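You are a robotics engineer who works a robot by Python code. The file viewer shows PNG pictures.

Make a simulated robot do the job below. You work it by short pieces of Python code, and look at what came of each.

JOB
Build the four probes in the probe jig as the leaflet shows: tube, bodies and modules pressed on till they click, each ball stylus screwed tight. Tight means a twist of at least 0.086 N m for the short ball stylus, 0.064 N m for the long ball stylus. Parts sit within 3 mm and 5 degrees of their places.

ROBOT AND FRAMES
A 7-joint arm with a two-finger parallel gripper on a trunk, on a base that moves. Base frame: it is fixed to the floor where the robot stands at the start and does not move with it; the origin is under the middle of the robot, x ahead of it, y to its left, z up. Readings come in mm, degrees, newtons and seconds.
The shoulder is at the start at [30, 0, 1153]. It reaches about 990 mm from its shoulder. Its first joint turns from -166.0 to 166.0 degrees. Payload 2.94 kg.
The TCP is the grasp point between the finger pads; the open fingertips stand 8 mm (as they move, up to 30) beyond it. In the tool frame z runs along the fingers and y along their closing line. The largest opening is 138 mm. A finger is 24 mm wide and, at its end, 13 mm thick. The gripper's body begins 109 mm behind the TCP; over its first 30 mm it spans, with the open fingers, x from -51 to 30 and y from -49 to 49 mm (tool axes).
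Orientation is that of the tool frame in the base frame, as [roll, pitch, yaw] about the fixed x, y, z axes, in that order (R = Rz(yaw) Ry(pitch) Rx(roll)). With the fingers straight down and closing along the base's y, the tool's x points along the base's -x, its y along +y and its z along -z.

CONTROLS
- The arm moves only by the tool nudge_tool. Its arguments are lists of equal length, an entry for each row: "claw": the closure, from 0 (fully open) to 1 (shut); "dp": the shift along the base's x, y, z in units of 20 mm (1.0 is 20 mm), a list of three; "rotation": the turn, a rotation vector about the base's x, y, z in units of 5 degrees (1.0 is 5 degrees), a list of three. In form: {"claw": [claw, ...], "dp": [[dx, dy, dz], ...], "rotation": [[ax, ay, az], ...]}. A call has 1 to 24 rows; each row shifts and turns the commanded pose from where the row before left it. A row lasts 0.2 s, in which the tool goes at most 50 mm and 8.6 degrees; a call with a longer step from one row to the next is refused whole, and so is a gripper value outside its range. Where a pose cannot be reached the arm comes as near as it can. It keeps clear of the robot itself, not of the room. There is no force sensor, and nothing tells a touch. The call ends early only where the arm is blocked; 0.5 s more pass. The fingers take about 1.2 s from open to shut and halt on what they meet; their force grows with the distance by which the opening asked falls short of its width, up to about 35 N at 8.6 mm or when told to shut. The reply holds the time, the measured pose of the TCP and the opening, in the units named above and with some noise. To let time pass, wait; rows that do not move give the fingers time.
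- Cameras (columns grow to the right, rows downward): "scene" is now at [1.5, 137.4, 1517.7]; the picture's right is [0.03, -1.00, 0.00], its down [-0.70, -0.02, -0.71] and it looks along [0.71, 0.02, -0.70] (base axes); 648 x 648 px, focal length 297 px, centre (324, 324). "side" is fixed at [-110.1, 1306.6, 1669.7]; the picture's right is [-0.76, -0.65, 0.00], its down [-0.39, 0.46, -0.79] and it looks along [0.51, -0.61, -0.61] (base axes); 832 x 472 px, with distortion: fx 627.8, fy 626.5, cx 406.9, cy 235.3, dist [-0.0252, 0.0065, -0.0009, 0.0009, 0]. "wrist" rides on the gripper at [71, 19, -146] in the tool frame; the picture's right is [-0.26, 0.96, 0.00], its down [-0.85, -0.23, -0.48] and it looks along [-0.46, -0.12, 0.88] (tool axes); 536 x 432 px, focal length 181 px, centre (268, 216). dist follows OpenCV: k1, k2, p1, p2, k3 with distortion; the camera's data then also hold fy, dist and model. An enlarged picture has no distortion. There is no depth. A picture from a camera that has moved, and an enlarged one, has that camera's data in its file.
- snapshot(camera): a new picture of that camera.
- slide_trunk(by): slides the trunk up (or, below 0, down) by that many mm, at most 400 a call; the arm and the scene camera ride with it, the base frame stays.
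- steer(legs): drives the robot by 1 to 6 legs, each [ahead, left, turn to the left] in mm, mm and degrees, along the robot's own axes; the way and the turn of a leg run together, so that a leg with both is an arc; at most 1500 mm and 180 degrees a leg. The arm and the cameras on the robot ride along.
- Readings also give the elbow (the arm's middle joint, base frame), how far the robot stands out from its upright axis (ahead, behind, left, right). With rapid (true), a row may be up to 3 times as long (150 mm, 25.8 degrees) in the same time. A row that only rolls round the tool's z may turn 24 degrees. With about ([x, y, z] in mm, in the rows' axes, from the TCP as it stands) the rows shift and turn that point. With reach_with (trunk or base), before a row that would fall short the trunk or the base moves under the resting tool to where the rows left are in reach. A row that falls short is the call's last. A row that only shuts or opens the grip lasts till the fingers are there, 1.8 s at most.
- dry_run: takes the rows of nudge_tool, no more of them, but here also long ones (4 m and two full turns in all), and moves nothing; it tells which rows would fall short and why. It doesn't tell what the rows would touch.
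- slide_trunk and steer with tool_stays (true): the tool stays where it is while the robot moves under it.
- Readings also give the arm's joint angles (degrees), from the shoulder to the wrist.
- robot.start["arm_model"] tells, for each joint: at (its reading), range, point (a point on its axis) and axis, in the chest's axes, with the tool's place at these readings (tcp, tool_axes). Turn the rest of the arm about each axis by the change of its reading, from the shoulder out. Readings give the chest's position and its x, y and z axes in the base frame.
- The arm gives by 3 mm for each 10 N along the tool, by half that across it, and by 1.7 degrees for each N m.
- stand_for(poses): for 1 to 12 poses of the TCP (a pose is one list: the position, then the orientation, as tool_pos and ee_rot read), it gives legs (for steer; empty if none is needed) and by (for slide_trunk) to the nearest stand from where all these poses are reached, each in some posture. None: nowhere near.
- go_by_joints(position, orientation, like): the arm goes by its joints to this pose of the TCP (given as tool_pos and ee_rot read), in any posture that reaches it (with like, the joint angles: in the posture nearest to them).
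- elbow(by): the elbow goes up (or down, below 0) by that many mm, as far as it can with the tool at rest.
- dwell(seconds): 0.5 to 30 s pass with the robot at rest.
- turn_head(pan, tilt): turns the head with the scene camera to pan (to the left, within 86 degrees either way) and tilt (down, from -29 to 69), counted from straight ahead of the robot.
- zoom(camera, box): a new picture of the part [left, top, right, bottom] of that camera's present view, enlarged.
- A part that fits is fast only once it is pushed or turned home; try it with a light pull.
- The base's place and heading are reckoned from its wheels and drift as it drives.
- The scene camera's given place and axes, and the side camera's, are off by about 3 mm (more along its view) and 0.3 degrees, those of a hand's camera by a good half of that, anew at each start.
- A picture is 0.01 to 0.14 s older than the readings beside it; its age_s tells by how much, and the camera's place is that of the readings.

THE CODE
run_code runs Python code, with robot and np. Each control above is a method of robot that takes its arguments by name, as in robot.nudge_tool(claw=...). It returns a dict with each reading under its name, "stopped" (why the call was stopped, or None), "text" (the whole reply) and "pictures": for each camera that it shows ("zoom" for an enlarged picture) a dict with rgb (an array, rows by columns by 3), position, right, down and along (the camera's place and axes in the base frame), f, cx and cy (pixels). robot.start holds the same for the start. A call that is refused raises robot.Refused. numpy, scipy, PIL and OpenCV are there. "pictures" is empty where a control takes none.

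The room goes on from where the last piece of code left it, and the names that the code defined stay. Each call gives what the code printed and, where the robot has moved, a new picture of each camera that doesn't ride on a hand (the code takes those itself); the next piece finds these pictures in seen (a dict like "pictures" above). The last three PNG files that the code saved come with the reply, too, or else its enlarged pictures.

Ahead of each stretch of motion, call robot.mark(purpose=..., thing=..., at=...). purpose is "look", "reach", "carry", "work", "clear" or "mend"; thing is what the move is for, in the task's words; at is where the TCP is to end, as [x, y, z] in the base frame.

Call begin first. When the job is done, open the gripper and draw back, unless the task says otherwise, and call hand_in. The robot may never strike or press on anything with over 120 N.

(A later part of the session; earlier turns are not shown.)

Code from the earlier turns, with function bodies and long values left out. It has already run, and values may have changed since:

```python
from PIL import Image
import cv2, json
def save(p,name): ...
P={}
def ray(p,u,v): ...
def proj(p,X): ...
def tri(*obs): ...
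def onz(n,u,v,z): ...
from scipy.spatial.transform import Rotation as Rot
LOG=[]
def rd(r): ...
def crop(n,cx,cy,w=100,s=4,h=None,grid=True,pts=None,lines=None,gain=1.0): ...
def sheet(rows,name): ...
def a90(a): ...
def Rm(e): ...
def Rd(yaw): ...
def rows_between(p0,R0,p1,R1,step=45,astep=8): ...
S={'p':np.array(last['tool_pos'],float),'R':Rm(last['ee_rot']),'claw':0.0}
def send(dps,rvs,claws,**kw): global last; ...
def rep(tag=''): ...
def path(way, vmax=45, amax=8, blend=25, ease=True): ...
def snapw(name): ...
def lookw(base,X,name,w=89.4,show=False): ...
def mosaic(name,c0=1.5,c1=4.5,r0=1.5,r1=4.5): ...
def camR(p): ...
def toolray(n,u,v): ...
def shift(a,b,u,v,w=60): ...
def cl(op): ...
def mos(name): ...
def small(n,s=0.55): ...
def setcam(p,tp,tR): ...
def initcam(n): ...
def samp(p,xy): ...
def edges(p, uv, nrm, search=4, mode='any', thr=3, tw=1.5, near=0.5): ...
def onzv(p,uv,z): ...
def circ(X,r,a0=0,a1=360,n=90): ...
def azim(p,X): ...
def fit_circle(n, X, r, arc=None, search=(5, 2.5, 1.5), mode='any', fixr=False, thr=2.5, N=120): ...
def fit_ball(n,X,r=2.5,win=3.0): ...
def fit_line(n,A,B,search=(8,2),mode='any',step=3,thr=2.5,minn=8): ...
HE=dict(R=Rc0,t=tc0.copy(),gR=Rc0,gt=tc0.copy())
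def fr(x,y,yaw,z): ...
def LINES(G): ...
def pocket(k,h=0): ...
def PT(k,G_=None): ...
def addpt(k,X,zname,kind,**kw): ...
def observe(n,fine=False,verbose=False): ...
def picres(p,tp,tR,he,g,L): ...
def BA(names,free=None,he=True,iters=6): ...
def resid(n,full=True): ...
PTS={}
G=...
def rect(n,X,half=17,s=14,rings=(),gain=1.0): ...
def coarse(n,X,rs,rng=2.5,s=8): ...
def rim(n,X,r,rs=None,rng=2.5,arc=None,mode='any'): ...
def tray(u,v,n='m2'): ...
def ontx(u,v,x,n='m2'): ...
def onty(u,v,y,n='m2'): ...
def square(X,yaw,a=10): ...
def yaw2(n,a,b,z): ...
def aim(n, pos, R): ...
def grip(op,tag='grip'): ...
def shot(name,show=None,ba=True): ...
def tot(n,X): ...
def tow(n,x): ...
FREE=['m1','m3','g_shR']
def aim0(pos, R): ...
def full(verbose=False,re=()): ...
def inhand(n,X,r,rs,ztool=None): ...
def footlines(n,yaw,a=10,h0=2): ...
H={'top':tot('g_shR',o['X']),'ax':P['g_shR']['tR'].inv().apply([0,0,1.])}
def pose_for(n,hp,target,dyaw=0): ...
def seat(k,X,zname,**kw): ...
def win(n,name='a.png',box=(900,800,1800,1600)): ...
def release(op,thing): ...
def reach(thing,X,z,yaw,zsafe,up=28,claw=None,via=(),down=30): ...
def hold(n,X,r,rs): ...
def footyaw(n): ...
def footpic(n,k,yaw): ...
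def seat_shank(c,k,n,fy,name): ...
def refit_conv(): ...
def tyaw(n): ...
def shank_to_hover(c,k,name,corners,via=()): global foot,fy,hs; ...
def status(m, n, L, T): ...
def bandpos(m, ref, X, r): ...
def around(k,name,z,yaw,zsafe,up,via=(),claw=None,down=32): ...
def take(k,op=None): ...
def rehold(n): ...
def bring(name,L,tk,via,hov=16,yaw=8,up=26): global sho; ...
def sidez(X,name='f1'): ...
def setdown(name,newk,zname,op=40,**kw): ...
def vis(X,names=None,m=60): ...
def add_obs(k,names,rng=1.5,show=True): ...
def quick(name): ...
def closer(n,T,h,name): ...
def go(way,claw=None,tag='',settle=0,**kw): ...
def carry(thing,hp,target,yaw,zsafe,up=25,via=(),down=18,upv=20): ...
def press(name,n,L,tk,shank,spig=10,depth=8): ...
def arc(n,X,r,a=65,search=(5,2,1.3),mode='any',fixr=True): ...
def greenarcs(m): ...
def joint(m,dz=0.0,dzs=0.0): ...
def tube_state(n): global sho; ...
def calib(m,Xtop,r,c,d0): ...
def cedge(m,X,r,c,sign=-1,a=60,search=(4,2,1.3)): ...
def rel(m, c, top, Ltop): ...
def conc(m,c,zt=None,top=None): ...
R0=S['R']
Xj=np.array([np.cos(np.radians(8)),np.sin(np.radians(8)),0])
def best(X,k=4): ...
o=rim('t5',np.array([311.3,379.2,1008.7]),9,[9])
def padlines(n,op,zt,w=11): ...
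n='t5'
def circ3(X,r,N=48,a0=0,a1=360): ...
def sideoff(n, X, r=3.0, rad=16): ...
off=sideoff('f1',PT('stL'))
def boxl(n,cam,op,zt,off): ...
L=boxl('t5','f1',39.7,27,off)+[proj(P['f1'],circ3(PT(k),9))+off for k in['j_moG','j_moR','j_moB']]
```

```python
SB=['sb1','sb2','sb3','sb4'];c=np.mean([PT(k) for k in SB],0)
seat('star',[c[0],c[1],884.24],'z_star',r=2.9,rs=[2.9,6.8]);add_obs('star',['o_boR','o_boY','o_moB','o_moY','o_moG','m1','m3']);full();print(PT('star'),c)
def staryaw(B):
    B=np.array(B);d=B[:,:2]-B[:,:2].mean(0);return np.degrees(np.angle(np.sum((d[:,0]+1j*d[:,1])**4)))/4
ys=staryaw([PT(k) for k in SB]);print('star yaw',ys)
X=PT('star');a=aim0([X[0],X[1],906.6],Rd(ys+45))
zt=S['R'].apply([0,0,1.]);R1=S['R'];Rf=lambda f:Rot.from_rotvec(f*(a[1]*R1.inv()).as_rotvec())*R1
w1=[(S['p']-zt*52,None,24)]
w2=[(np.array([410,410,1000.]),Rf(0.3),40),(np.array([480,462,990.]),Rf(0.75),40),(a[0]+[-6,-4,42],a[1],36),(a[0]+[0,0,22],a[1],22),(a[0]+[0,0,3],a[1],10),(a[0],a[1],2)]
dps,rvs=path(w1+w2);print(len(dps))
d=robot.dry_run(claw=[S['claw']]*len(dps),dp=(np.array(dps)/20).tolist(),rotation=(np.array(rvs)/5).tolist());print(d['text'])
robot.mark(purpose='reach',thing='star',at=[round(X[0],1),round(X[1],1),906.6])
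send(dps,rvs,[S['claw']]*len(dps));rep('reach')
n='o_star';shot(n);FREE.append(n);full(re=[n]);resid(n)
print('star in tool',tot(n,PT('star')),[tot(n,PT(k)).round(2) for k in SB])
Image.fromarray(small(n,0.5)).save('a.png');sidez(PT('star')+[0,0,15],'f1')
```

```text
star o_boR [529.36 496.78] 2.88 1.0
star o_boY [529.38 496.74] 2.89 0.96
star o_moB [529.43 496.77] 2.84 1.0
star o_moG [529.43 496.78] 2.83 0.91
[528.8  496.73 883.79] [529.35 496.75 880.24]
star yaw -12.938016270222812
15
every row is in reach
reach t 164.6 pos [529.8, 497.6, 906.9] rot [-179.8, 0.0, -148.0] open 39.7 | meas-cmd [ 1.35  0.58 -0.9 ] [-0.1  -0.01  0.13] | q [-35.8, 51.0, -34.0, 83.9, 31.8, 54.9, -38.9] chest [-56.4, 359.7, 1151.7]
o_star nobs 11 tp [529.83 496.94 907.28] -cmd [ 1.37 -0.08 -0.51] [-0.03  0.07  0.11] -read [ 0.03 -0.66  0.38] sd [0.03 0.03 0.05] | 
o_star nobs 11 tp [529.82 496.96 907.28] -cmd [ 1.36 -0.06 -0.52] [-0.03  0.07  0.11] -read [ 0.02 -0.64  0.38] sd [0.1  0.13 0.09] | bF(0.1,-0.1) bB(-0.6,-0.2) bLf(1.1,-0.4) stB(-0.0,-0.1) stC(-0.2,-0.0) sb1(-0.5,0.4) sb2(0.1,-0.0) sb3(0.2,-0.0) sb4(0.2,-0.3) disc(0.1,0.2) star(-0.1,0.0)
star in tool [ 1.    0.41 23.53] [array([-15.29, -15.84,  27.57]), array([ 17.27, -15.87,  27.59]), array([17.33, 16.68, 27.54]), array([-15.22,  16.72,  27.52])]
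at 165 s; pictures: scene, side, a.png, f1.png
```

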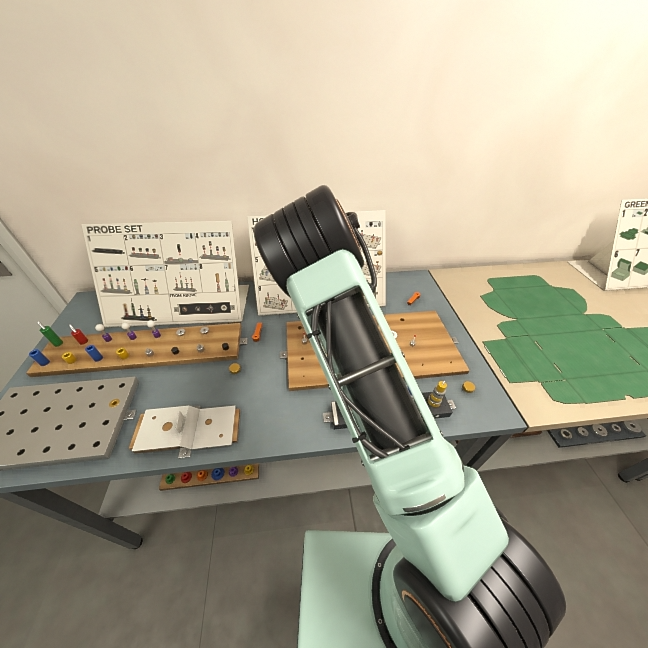

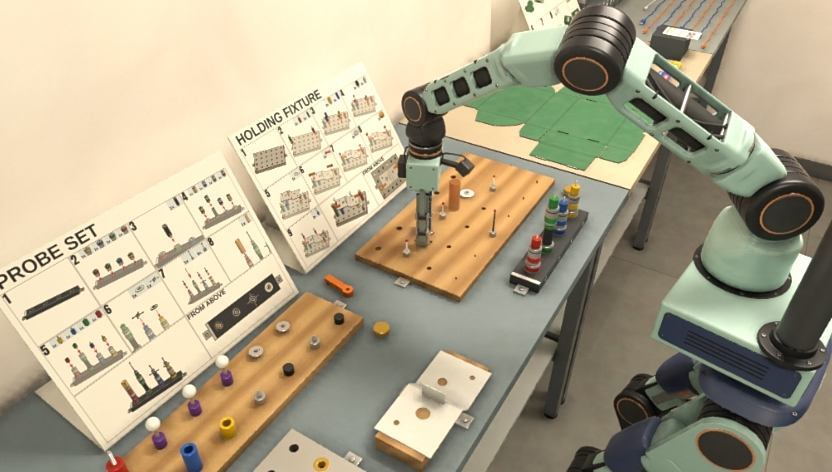

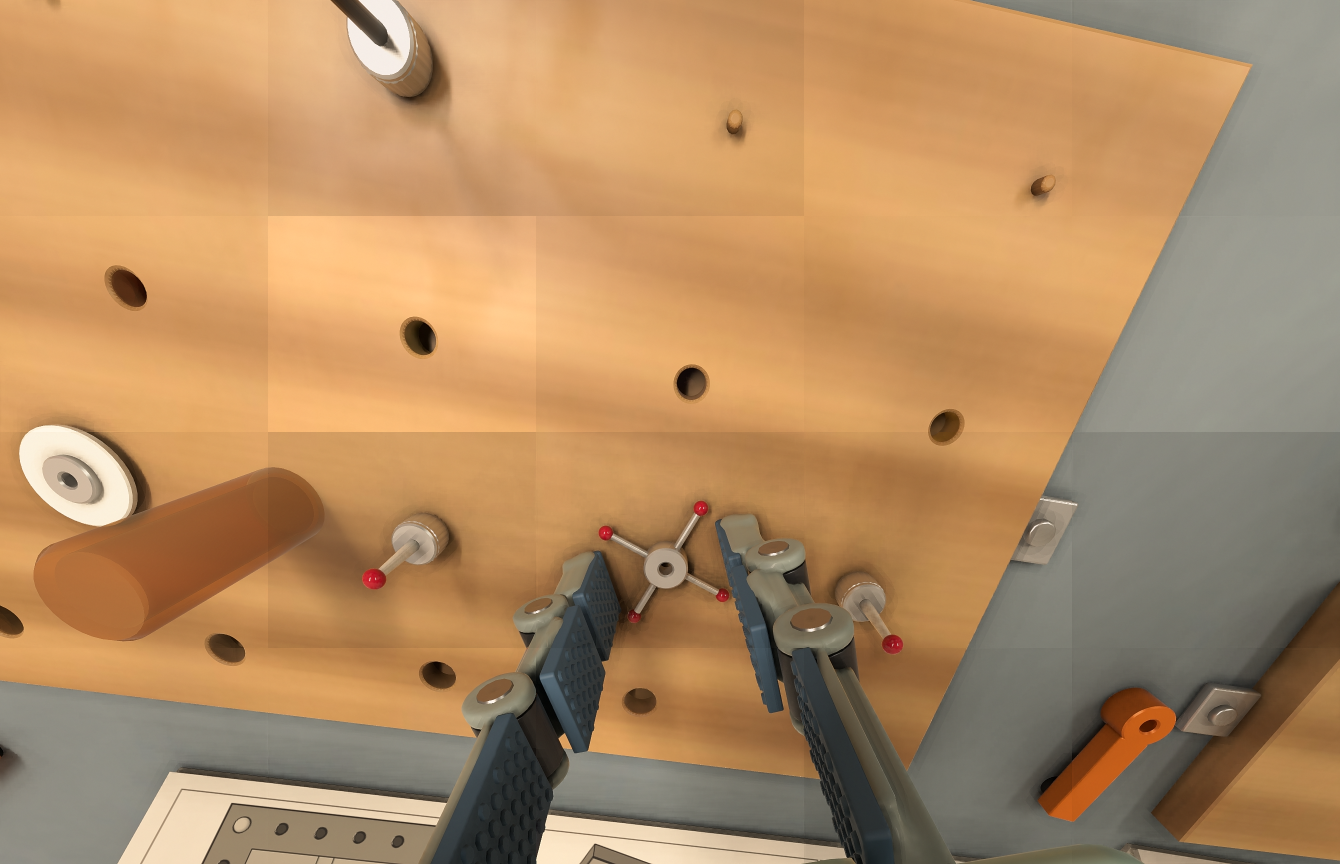

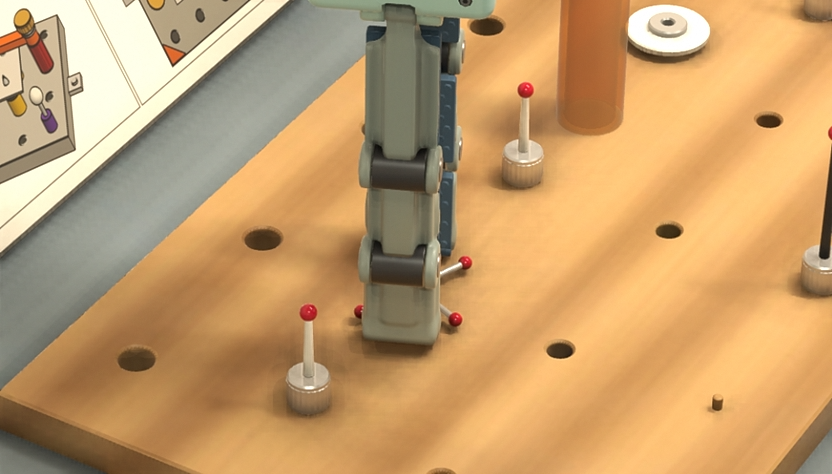

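```python
print(HE['t'],HE['gt']);
for k in ['moR','moB','moY','boB']:
    o=rim('g_'+k,PT(k),PTS[k]['r'],PTS[k]['rs']);print(k,tot('g_'+k,o['X']))
X=PT('star');a=aim('o_star',[X[0],X[1],905.95],Rd(ys+45))
go([(*a,1.0)],tag='centre')
grip(21.0)
for k in SB+['star']: PTS[k]['on']=False
g='g_star';shot(g);full(re=[g])
o=hold(g,PT('star'),2.9,[2.9,6.8]);H['k']='star';print('moved',o['X']-PT('star'))
u,v=proj(P[g],o['X']);sheet([[crop(g,u,v,400,2.5)]],'a.png');sidez(PT('star')+[0,0,15],'f1')
```

```text
[  71.44   21.09 -144.65] [  70.16   18.84 -145.1 ]
moR [ 0.74  0.05 12.02]
moB [ 0.14  0.12 14.21]
moY [ 0.34  0.12 14.25]
boB [1.5  0.14 3.94]
centre t 165.2 pos [527.7, 497.2, 906.0] rot [-179.8, 0.0, -148.0] open 39.7 | meas-cmd [ 0.3   0.4  -0.47] [-0.2  -0.03  0.05] | q [-35.9, 50.9, -33.9, 84.2, 31.9, 54.6, -39.0] chest [-56.5, 359.6, 1151.7]
grip t 166.3 pos [527.9, 496.3, 905.7] rot [179.9, 0.1, -148.1] open 27.2 | meas-cmd [ 0.5  -0.5  -0.77] [ 0.11  0.04 -0.05] | q [-35.6, 50.8, -33.7, 84.4, 32.0, 54.5, -39.4] chest [-56.5, 359.6, 1151.7]
g_star nobs 6 tp [528.59 496.06 905.98] -cmd [ 1.19 -0.74 -0.49] [0.16 0.06 0.04] -read [ 0.69 -0.24  0.28] sd [0.04 0.04 0.05] | 
g_star rim r 2.865 0.9 tool [-0.49  0.15 22.24]
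moved [ 0.18 -0.21  0.  ]
at 166 s; pictures: scene, side, a.png, f1.png
```

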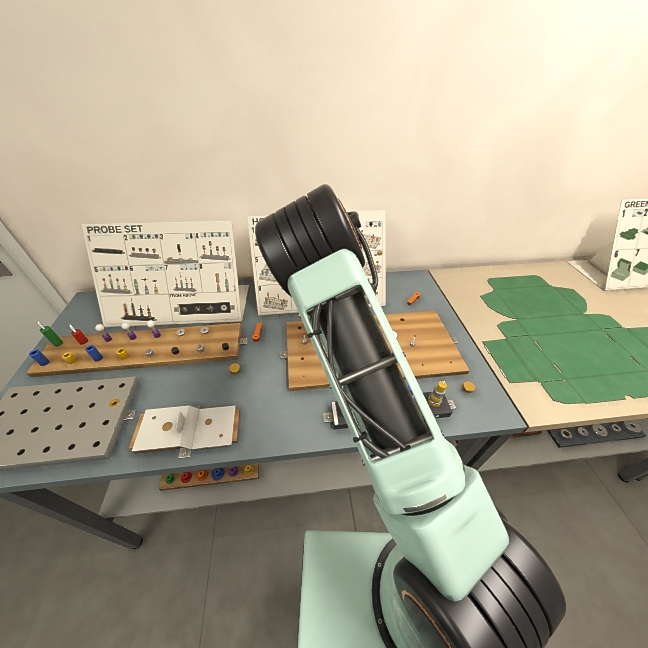

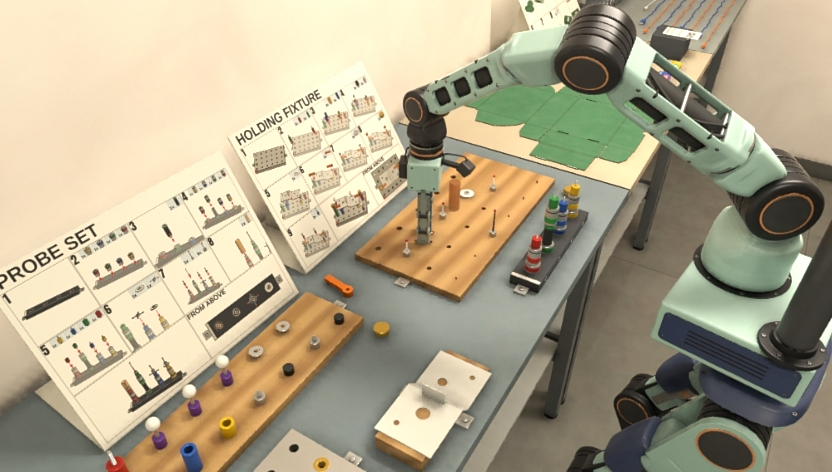

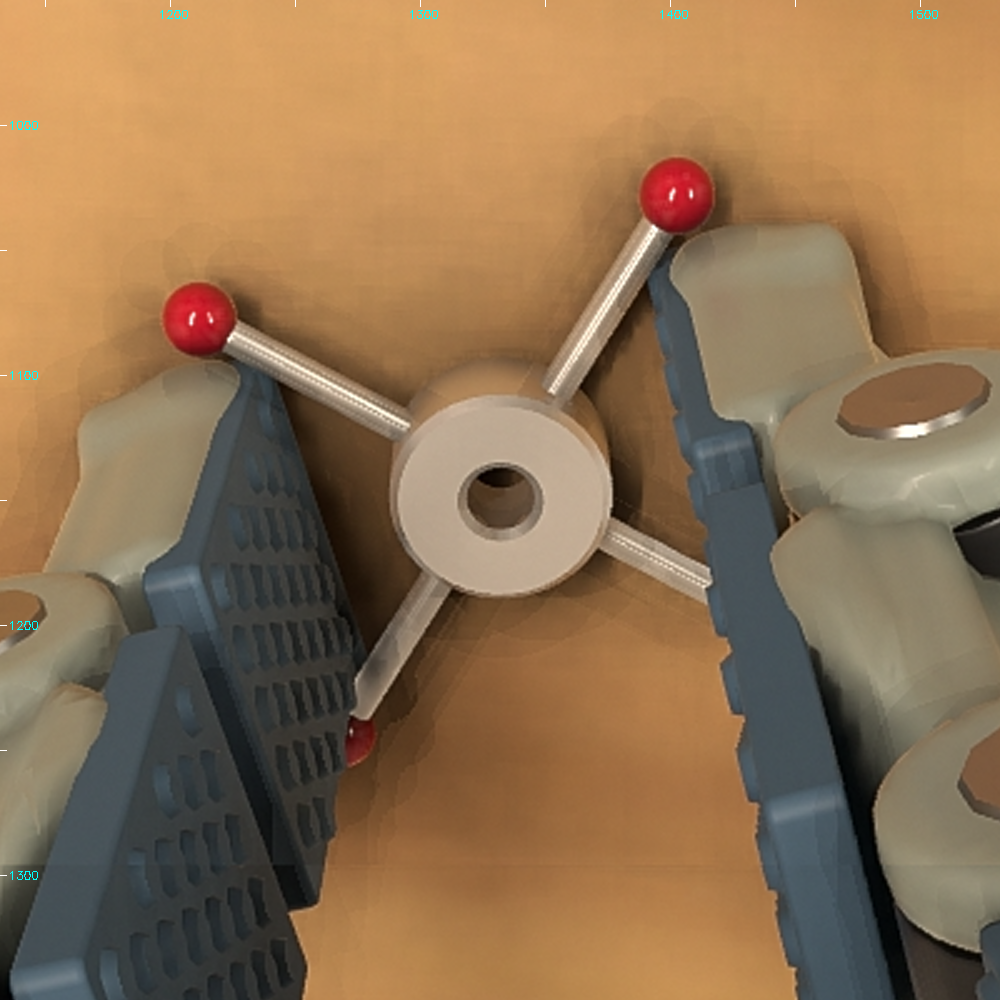

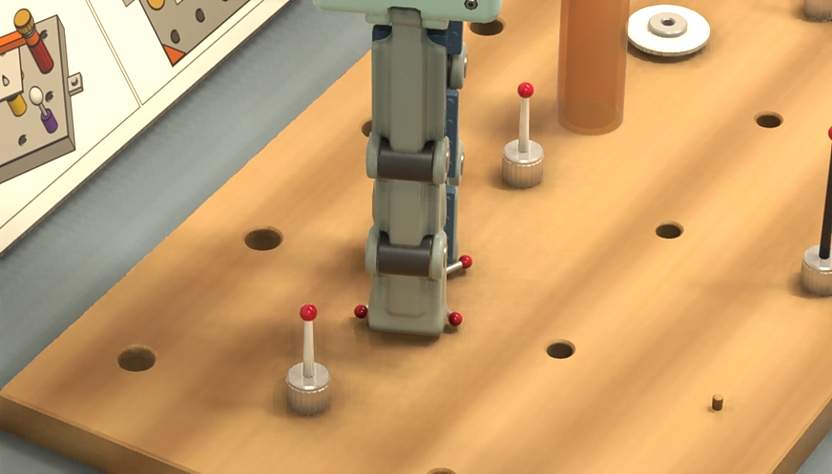

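```python
def ballsin(n,guess,r=2.5):
    out=[]
    for q in guess:
        o=fit_ball(n,tow(n,q),r)
        out.append(o)
    return out
gb=[tot('g_star',PT(k)) for k in ['sb2','sb3']]
o=ballsin('g_star',gb);print(o)
print(PT('j_moB'),G['jyaw'],{k:round(float(v),2) for k,v in G.items() if '.' not in k})
sho=H['top']+[0,0,0]-H['ax']*8
T=PT('j_moB')+[0,0,0.65]
carry('star',sho,T+[0,0,17],G['jyaw']+2+45,0,up=14,upv=7,via=[(520,487,960),(470,425,1005),(400,340,1026)],down=16)
n='h_star';shot(n);FREE.append(n);full(re=[n]);resid(n)
rehold(n);sho=H['top']-H['ax']*8;T=PT('j_moB')+[0,0,0.65]
print('hub bottom',tow(n,sho),'target',T,'off',tow(n,sho)-T)
Image.fromarray(small(n,0.5)).save('a.png');u,v=proj(P[n],tow(n,sho));sheet([[crop(n,u,v,400,2.5)]],'b.png');sidez(T,'f1')
```

```text
[{'uv': array([1211.11, 1077.3 ]), 'r': np.float64(2.370047889103414), 'frac': np.float64(0.9583333333333334)}, {'uv': array([1402.08, 1027.67]), 'r': np.float64(2.3528244395344), 'frac': np.float64(1.0)}]
[320.85 309.82 958.35] 8.13727012332576 {'bx': 433.77, 'by': 118.52, 'byaw': 8.12, 'bz': 874.91, 'bL': 479.99, 'bW': 240.01, 'jx': 315.73, 'jy': 344.13, 'jyaw': 8.14, 'jz': 881.84, 'jW': 59.43, 'jL': 279.52, 'js': 10.32, 'jc': 10.5, 'pitch': 70.0, 'w1': 130.96, 'w2': 139.02, 'wz': 0.33, 'z_sh': 908.82, 'z_bo': 913.74, 'z_st': 913.7, 'z_stL': 939.8, 'z_sb': 879.71, 'z_disc': 883.74, 'z_tube': 925.73, 'z_jsh': 900.87, 'z_jtube': 951.02, 'z_jbo': 938.97, 'z_mo': 895.11, 'z_jboG': 989.14, 'z_jmo': 958.35, 'z_jmoG': 1008.81, 'z_star': 883.74}
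carry t 169.8 pos [321.5, 308.9, 1005.9] rot [179.9, 0.1, -124.6] open 26.4 | meas-cmd [ 0.82 -0.83 -1.  ] [-0.03  0.28  0.34] | q [-31.2, 10.3, -42.2, 128.1, 10.0, 44.6, -73.1] chest [-56.5, 360.0, 1153.2]
h_star nobs 15 tp [ 321.2   309.26 1005.65] -cmd [ 0.52 -0.47 -1.25] [-0.08  0.28  0.21] -read [-0.3   0.36 -0.25] sd [0.06 0.08 0.1 ] | 
h_star nobs 15 tp [ 321.23  309.21 1005.64] -cmd [ 0.55 -0.52 -1.26] [-0.09  0.28  0.21] -read [-0.27  0.31 -0.26] sd [0.12 0.17 0.12] | bF(-0.1,-0.0) bR(-0.2,-0.5) bB(0.2,0.2) bLf(-0.3,-0.3) jF(0.5,-0.0) jB(0.6,0.7) jR(0.7,0.5) sF(-0.2,-0.1) sB(-0.2,-0.2) w2(-0.1,0.5) stA(0.0,-0.0) stL(0.1,0.0) disc(0.0,-0.1) j_moR(0.1,-0.3) j_moY(-0.1,-0.2)
g_star rim r 2.865 0.9 tool [-0.57  0.15 22.25]
h_star rim r 2.87 0.97 tool [-0.56  0.15 22.25]
hub bottom [321.43 309.78 975.4 ] target [320.92 309.82 959.  ] off [ 0.51 -0.04 16.4 ]
at 170 s; pictures: scene, side, a.png, b.png, f1.png
```

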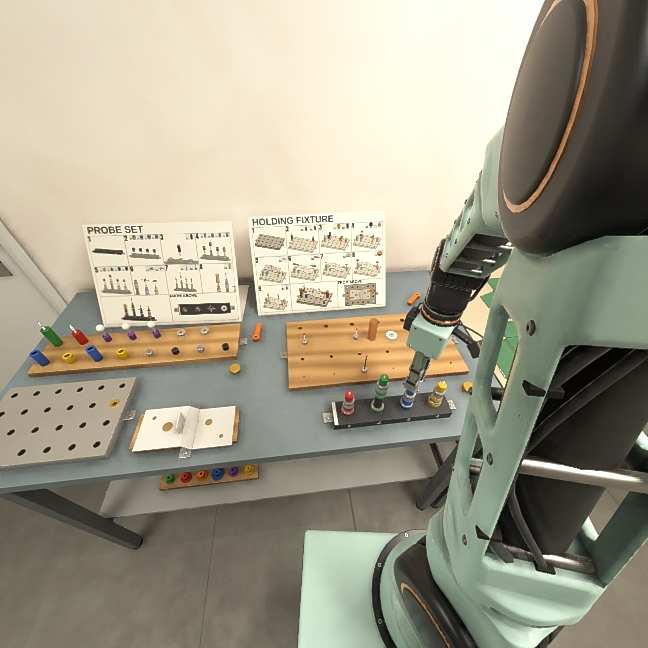

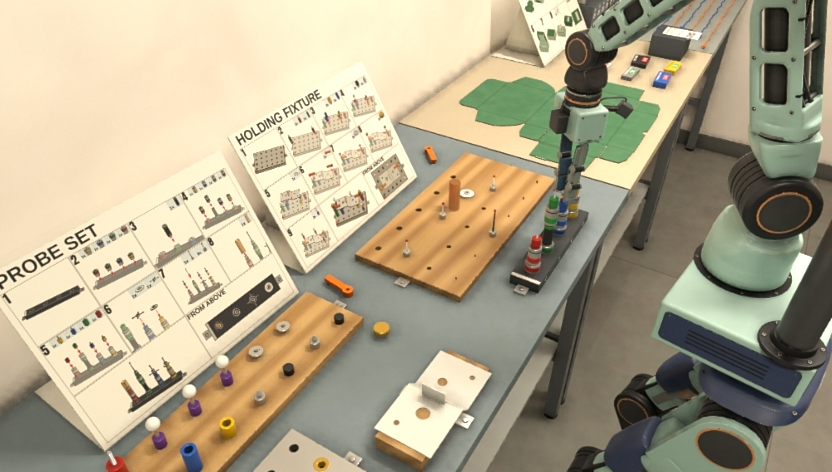

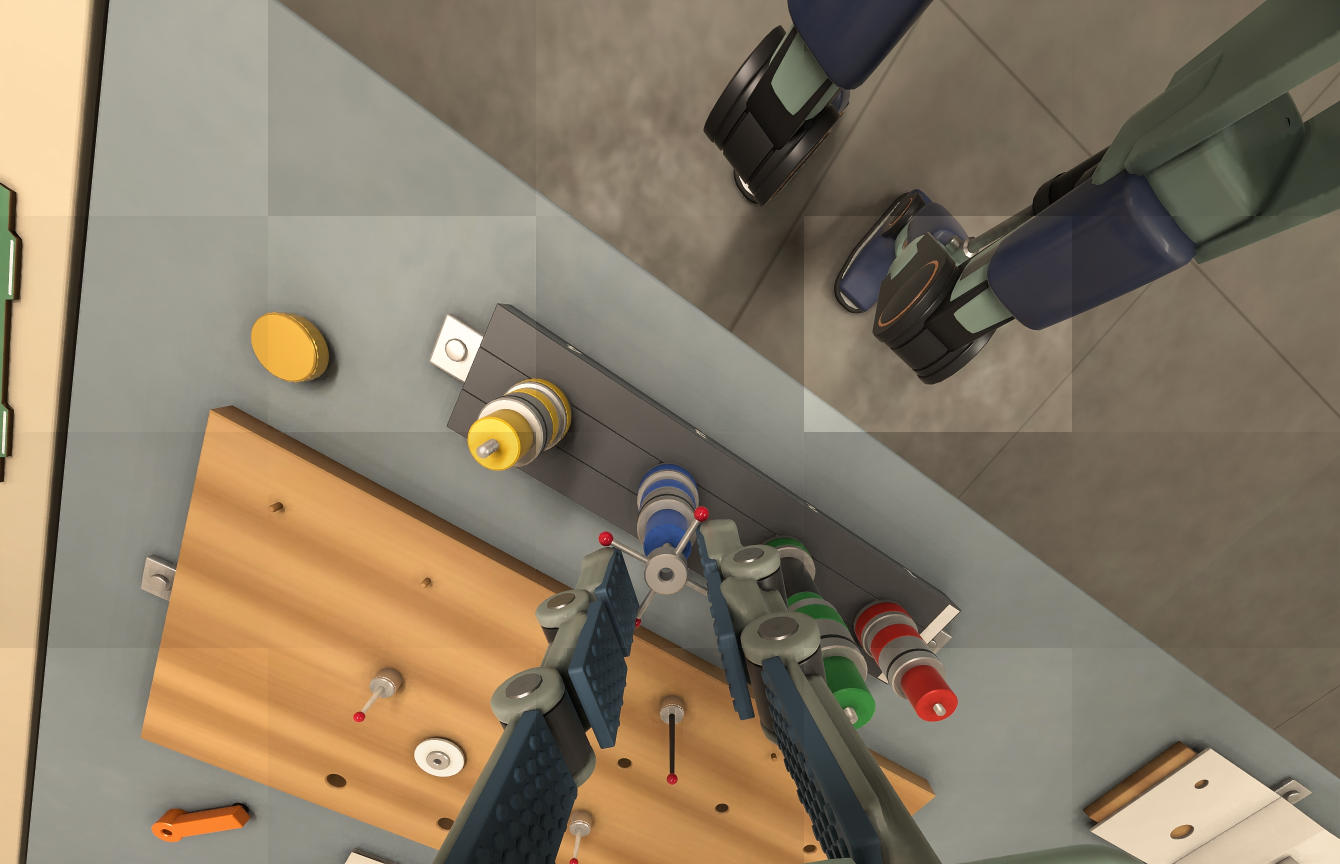

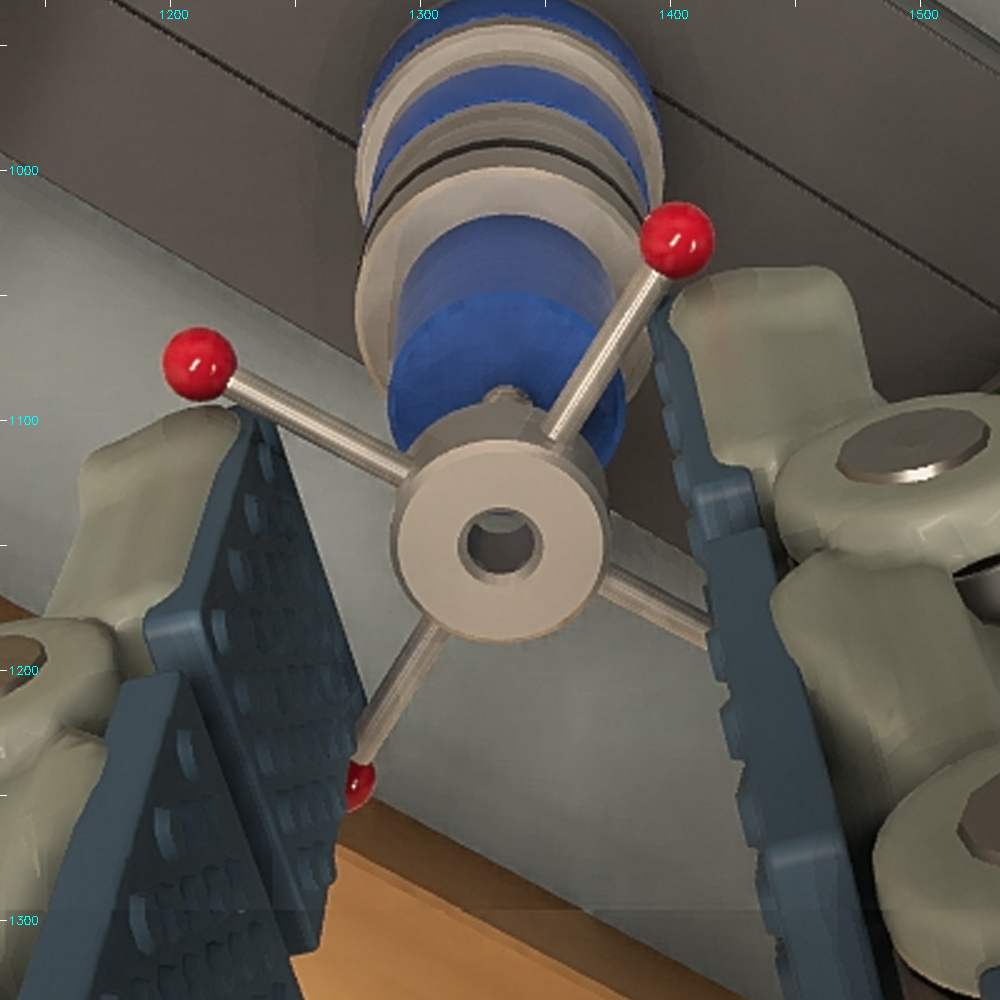

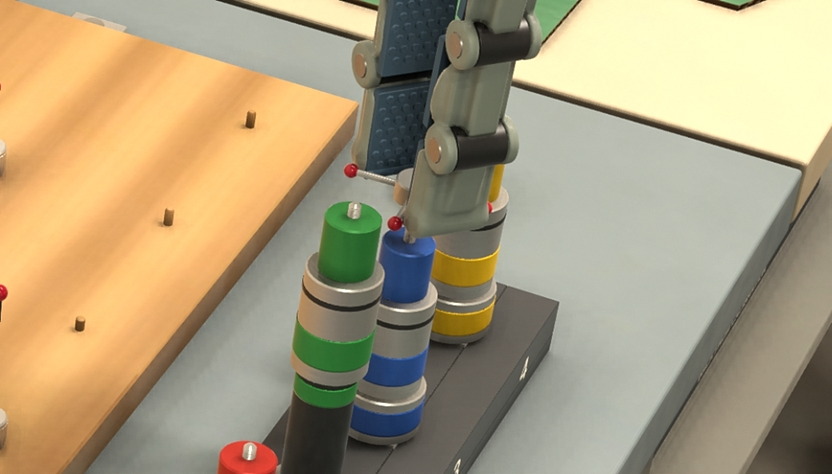

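```python
arc(n,PT('j_moB')-[0,0,19.3],9.0,a=180,fixr=True) if 0 else None
def starnow(n):
    B=[]
    for q in gb:
        X=tow(n,q);o=fit_ball(n,X,2.5);B.append(onz(n,*o['uv'],X[2]))
    d=B[1]-B[0];return (np.degrees(np.arctan2(d[1],d[0]))-45+45)%90-45
print('star yaw',starnow(n),starnow('g_star'))
a=aim(n,*pose_for(n,sho,T+[0,0,14]));b=aim(n,*pose_for(n,sho,T+[0,0,10]));c=aim(n,*pose_for(n,sho,T+[0,0,2]));d=aim(n,*pose_for(n,sho,T+[0,0,0.0]))
robot.mark(purpose='carry',thing='star',at=d[0].round(1).tolist())
go([(*a,2.4),(*b,2),(*c,4),(*d,2)],tag='lower');PTS['j_moB']['on']=False
m='p_star';shot(m);o=inhand(m,tow(m,H['top']),2.9,[2.9,6.8]);print('off',tow(m,sho)-T,'yaw',starnow(m))
u,v=proj(P[m],tow(m,sho));sheet([[crop(m,u,v,400,2.5)]],'b.png');sidez(T,'f1')
```

```text
star yaw 10.265318575711149 -12.880630219308614
lower t 171.6 pos [320.6, 309.3, 988.9] rot [179.9, 0.1, -124.6] open 26.4 | meas-cmd [ 0.41 -0.42 -1.6 ] [-0.13  0.24  0.34] | q [-32.3, 12.9, -43.9, 129.0, 13.4, 42.4, -76.4] chest [-54.9, 360.7, 1153.0]
p_star nobs 14 tp [320.92 308.92 989.76] -cmd [ 0.73 -0.79 -0.74] [-0.17  0.25  0.19] -read [ 0.32 -0.38  0.86] sd [0.05 0.07 0.09] | 
p_star rim r 2.877 0.77 tool [-0.58  0.15 22.25]
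off [ 0.19 -0.32  0.51] yaw 10.303731668448052
at 172 s; pictures: scene, side, b.png, f1.png
```

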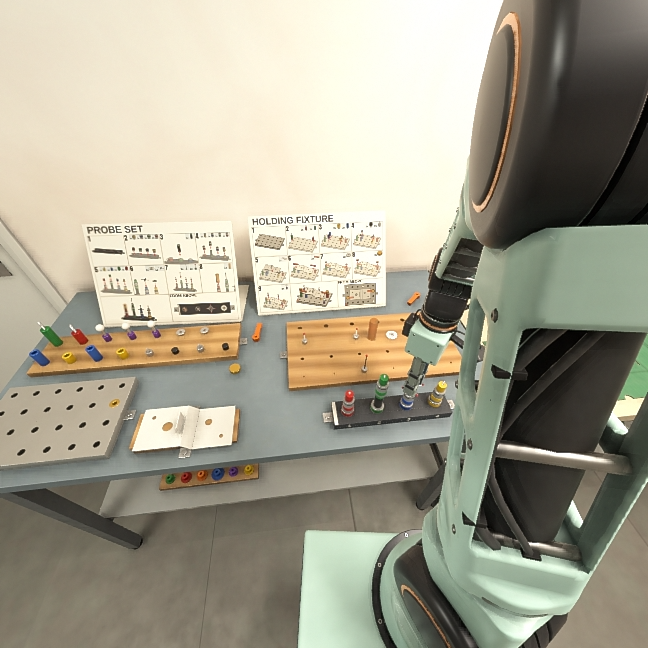

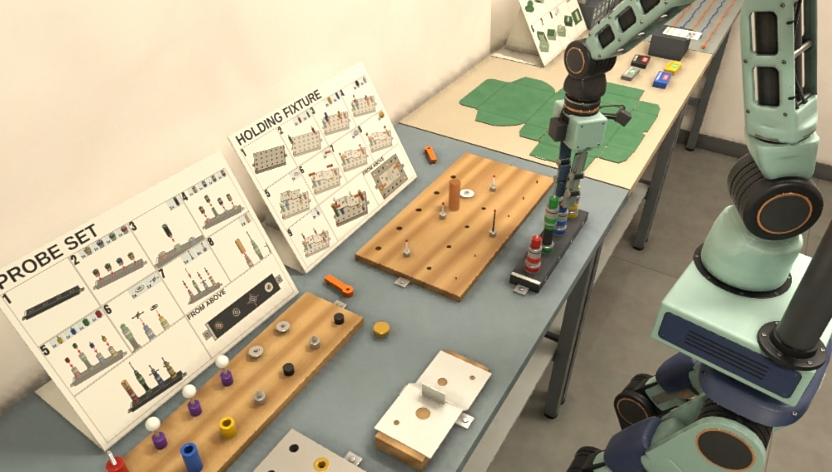

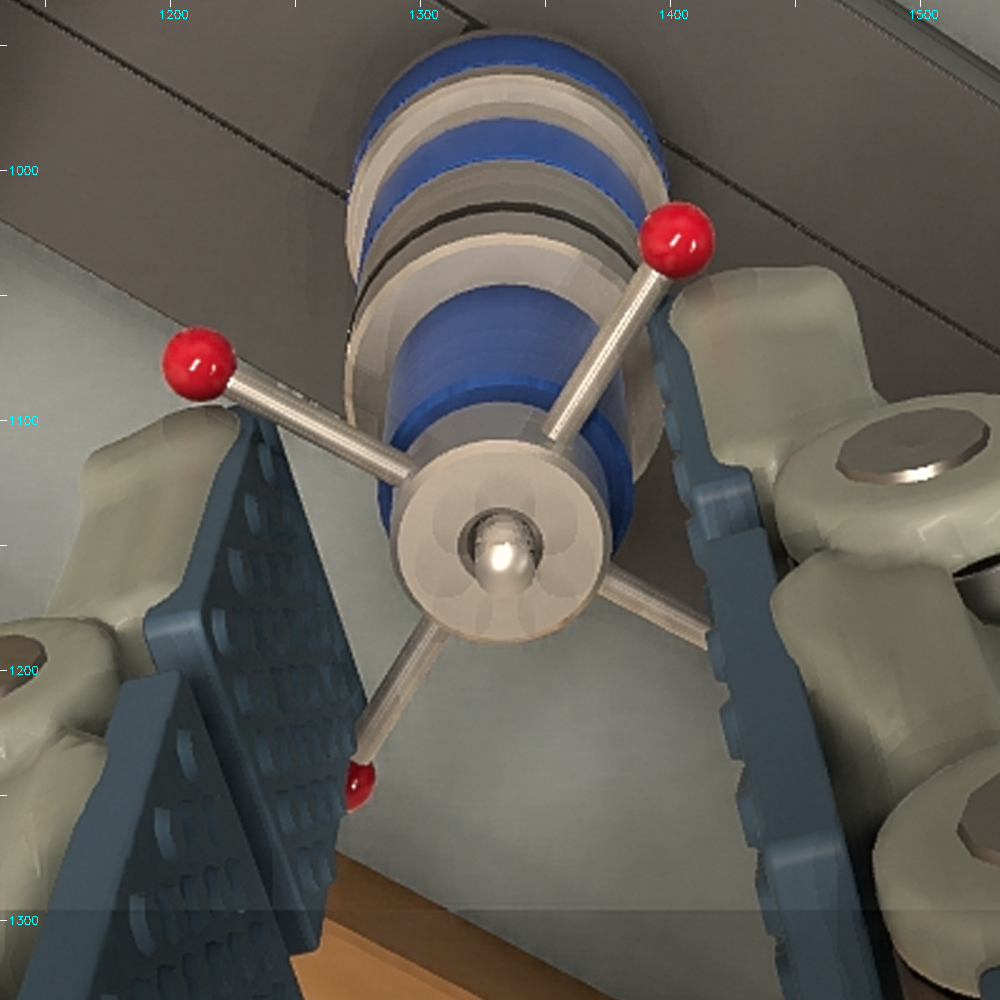

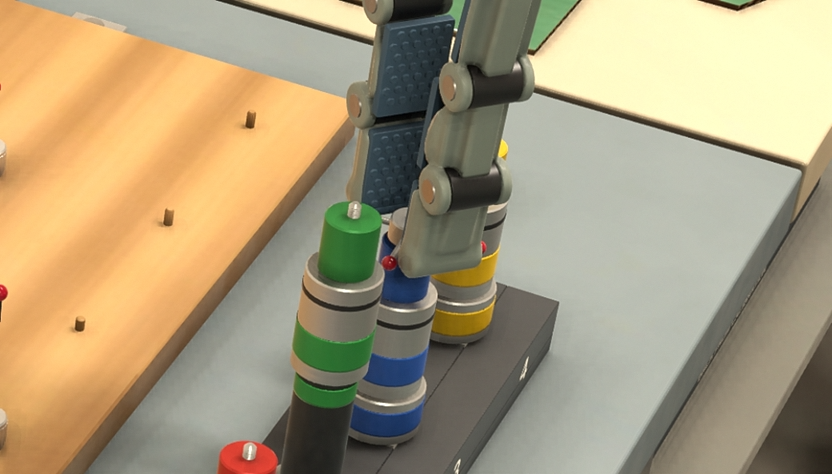

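```python
go([(S['p']+[-0.15,0.25,-0.9],None,0.9)],tag='down')
release(44,'star')
m='s_star';shot(m)
o=rim(m,T+[0,0,8],2.9,[2.9,6.8]);print('star top',o['X'],o['r'],o['frac'],'yaw',starnow(m),'tp',P[m]['tp'])
u,v=proj(P[m],T+[0,0,8]);
X=PT('disc');rows=[]
for n_ in ['o_boG','o_tube','o_moR','o_star','h_star']:
    for r_,dz in [(15.5,-2.5)]:
        o=fit_circle(n_,X+[0,0,dz],r_,search=(8,3,1.5),mode='any')
        c=P[n_]['position'];d=(X-c)[:2]/(c[2]-X[2]);e=(o['X']-X)[:2]
        print(n_,o['X'],round(o['r'],2),round(o['frac'],2),'dz',round(dz+float(e@d/(d@d)),2),np.round(d,2))
sheet([[crop(m,u,v,400,2.5)],[crop('o_star',*proj(P['o_star'],X),300,2),crop('h_star',*proj(P['h_star'],X),150,4)]],'b.png');sidez(X,'f1')
```

```text
down t 172.1 pos [319.7, 308.7, 989.0] rot [179.9, 0.1, -124.6] open 26.4 | meas-cmd [-0.34 -1.27 -0.6 ] [-0.13  0.24  0.34] | q [-32.2, 13.0, -43.8, 129.1, 13.5, 42.3, -76.5] chest [-55.0, 360.8, 1153.0]
release t 172.7 pos [319.6, 309.2, 989.0] rot [179.9, 0.1, -124.6] open 44.7 | meas-cmd [-0.44 -0.77 -0.6 ] [-0.13  0.24  0.34] | q [-32.2, 13.0, -43.8, 129.1, 13.5, 42.2, -76.3] chest [-55.0, 360.7, 1153.0]
s_star nobs 13 tp [320.68 309.5  989.06] -cmd [ 0.64 -0.47 -0.54] [-0.15  0.23  0.22] -read [1.08 0.3  0.06] sd [0.05 0.08 0.09] | 
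star top [320.91 309.58 967.  ] 2.8743005529265964 0.773109243697479 yaw 10.358294189400823 tp [320.68 309.5  989.06]
o_boG [554.68 310.24 881.23] 15.94 1.0 dz -3.26 [ 0.08 -0.26]
o_tube [554.72 309.87 881.23] 15.94 1.0 dz -3.45 [0.01 0.17]
o_moR [554.2  310.14 881.23] 15.92 0.82 dz -3.16 [ 0.79 -0.17]
o_star [554.36 310.61 881.23] 15.93 0.97 dz -3.1 [ 0.57 -0.99]
h_star [554.01 309.92 881.23] 15.97 1.0 dz -3.16 [1.09 0.18]
at 173 s; pictures: scene, side, b.png, f1.png
```

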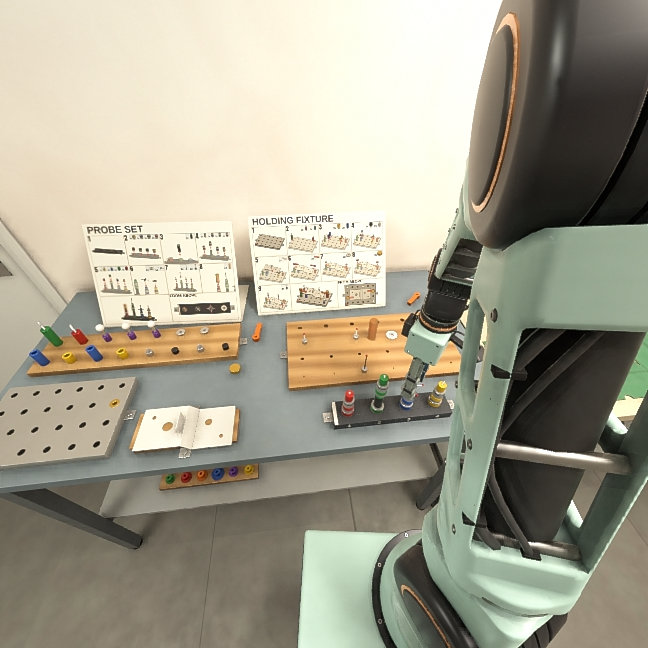

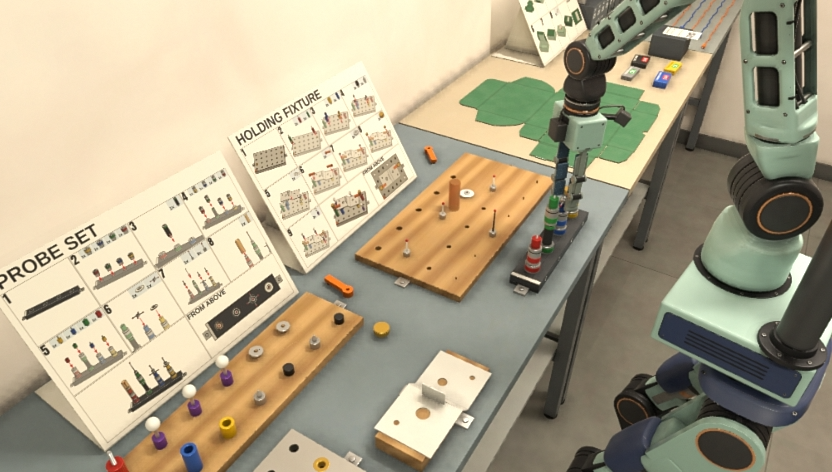

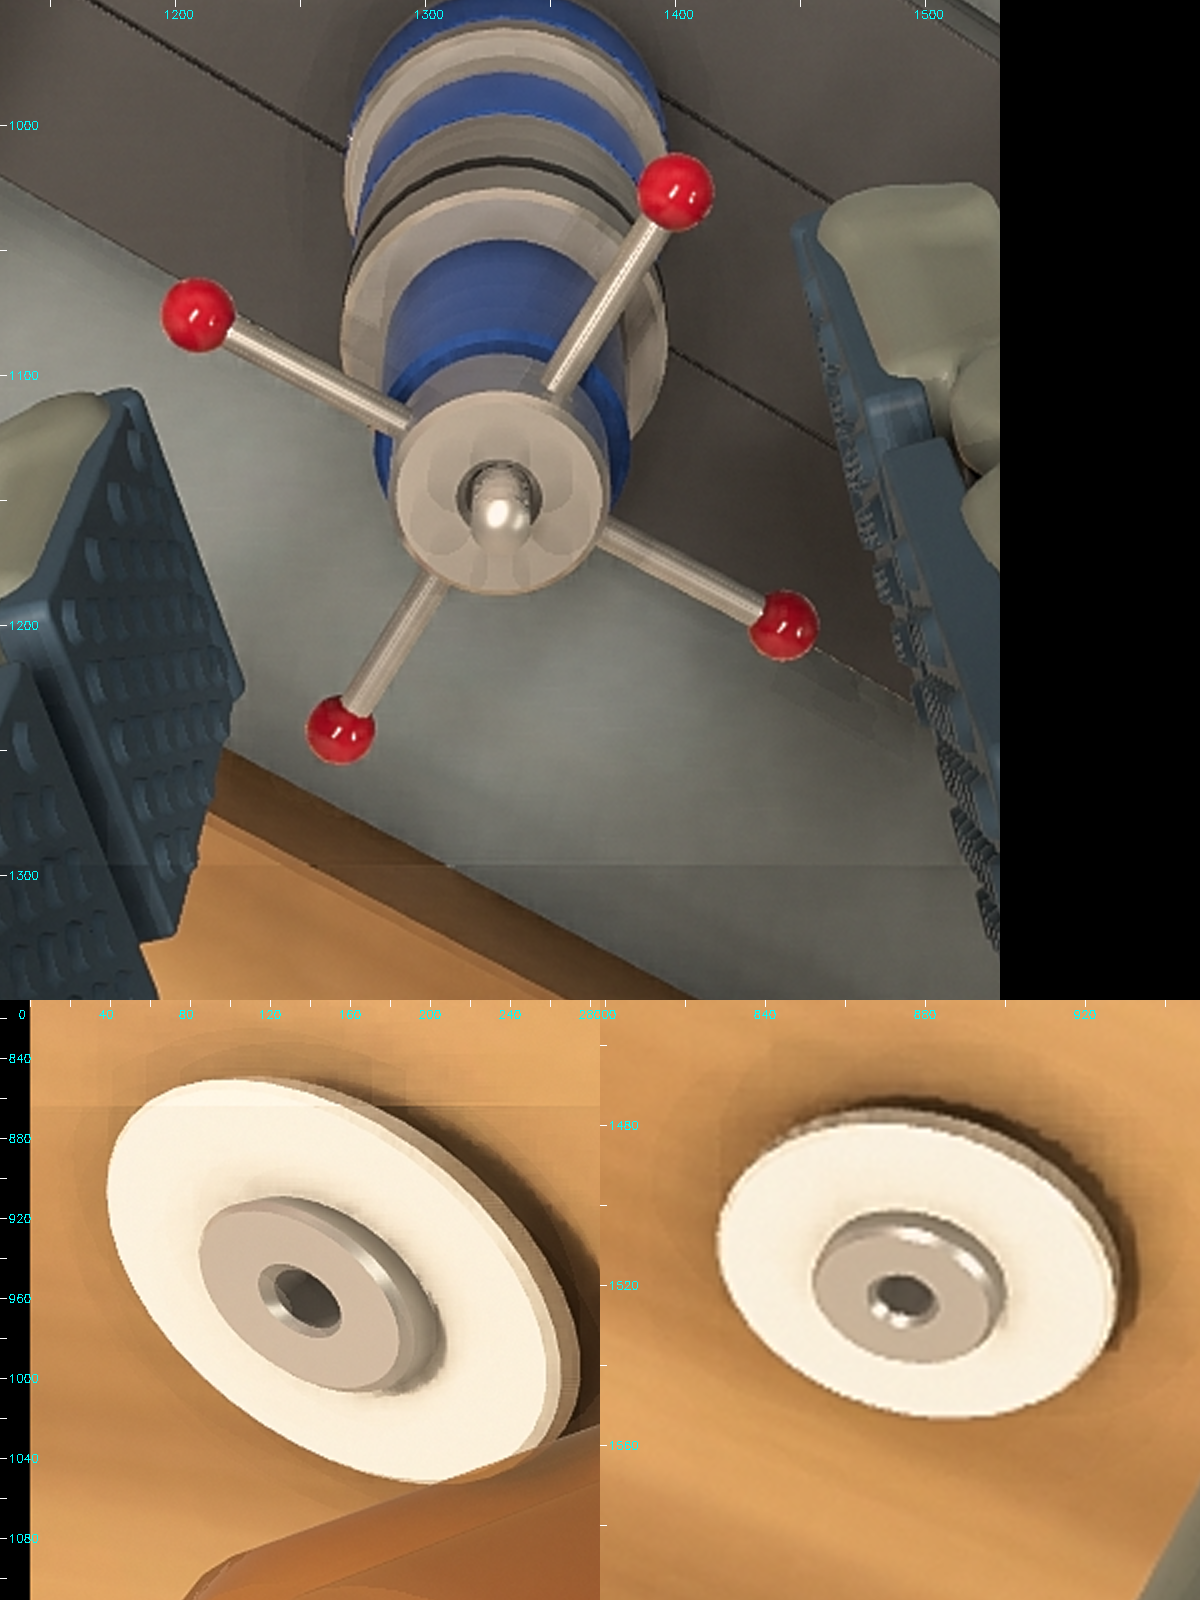

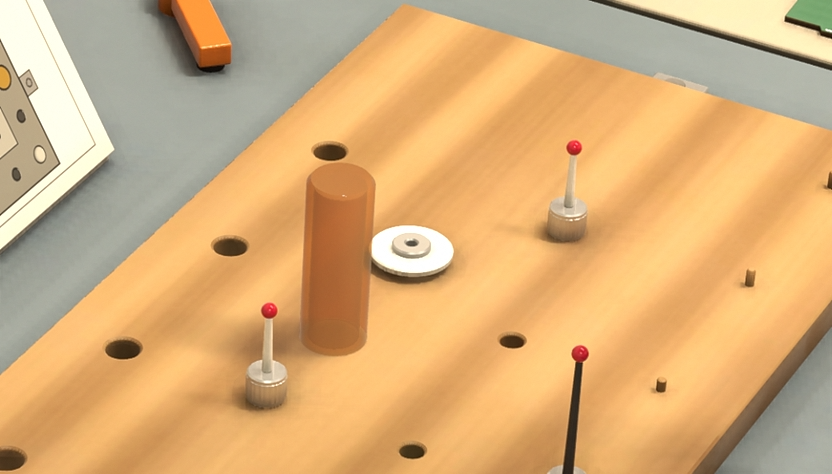

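```python
X=PT('disc');a=aim0([X[0],X[1],905.9],Rd(72));R1=S['R'];Rf=lambda f:Rot.from_rotvec(f*(a[1]*R1.inv()).as_rotvec())*R1
robot.mark(purpose='reach',thing='disc',at=[round(X[0],1),round(X[1],1),905.7])
go([(S['p']+[0,0,24],None,16),(S['p']+[45,3,30],Rf(0.1),40),(np.array([490,310,985.]),Rf(0.75),45),(a[0]+[-6,0,36],a[1],40),(a[0]+[0,0,20],a[1],22),(a[0]+[0,0,3],a[1],10),(a[0],a[1],2)],tag='reach')
n='o_disc';shot(n);FREE.append(n);full(re=[n]);resid(n)
print('disc in tool',tot(n,PT('disc')),'tilt',P[n]['tR'].apply([0,0,1]))
Image.fromarray(small(n,0.5)).save('a.png');sidez(PT('disc')+[0,0,15],'f1')
```

```text
reach t 175.5 pos [555.4, 309.9, 906.3] rot [179.9, -0.1, -107.7] open 44.7 | meas-cmd [ 1.07 -0.74 -0.74] [0.06 0.21 0.46] | q [-12.8, 51.1, -28.2, 80.7, 26.7, 54.9, -94.3] chest [-56.0, 359.5, 1154.1]
o_disc nobs 7 tp [555.59 309.33 906.75] -cmd [ 1.26 -1.31 -0.29] [0.09 0.29 0.38] -read [ 0.19 -0.57  0.45] sd [0.03 0.03 0.04] | 
o_disc nobs 7 tp [555.57 309.32 906.72] -cmd [ 1.24 -1.33 -0.31] [0.09 0.29 0.38] -read [ 0.17 -0.58  0.42] sd [0.14 0.17 0.09] | bF(0.5,0.5) bR(0.5,-0.1) bB(0.0,-1.1) bLf(-0.6,-0.8) stA(-0.1,-0.1) stL(0.0,0.2) disc(-0.1,0.0)
disc in tool [-0.44  0.94 23.02] tilt [-0. -0. -1.]
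at 176 s; pictures: scene, side, a.png, f1.png
```

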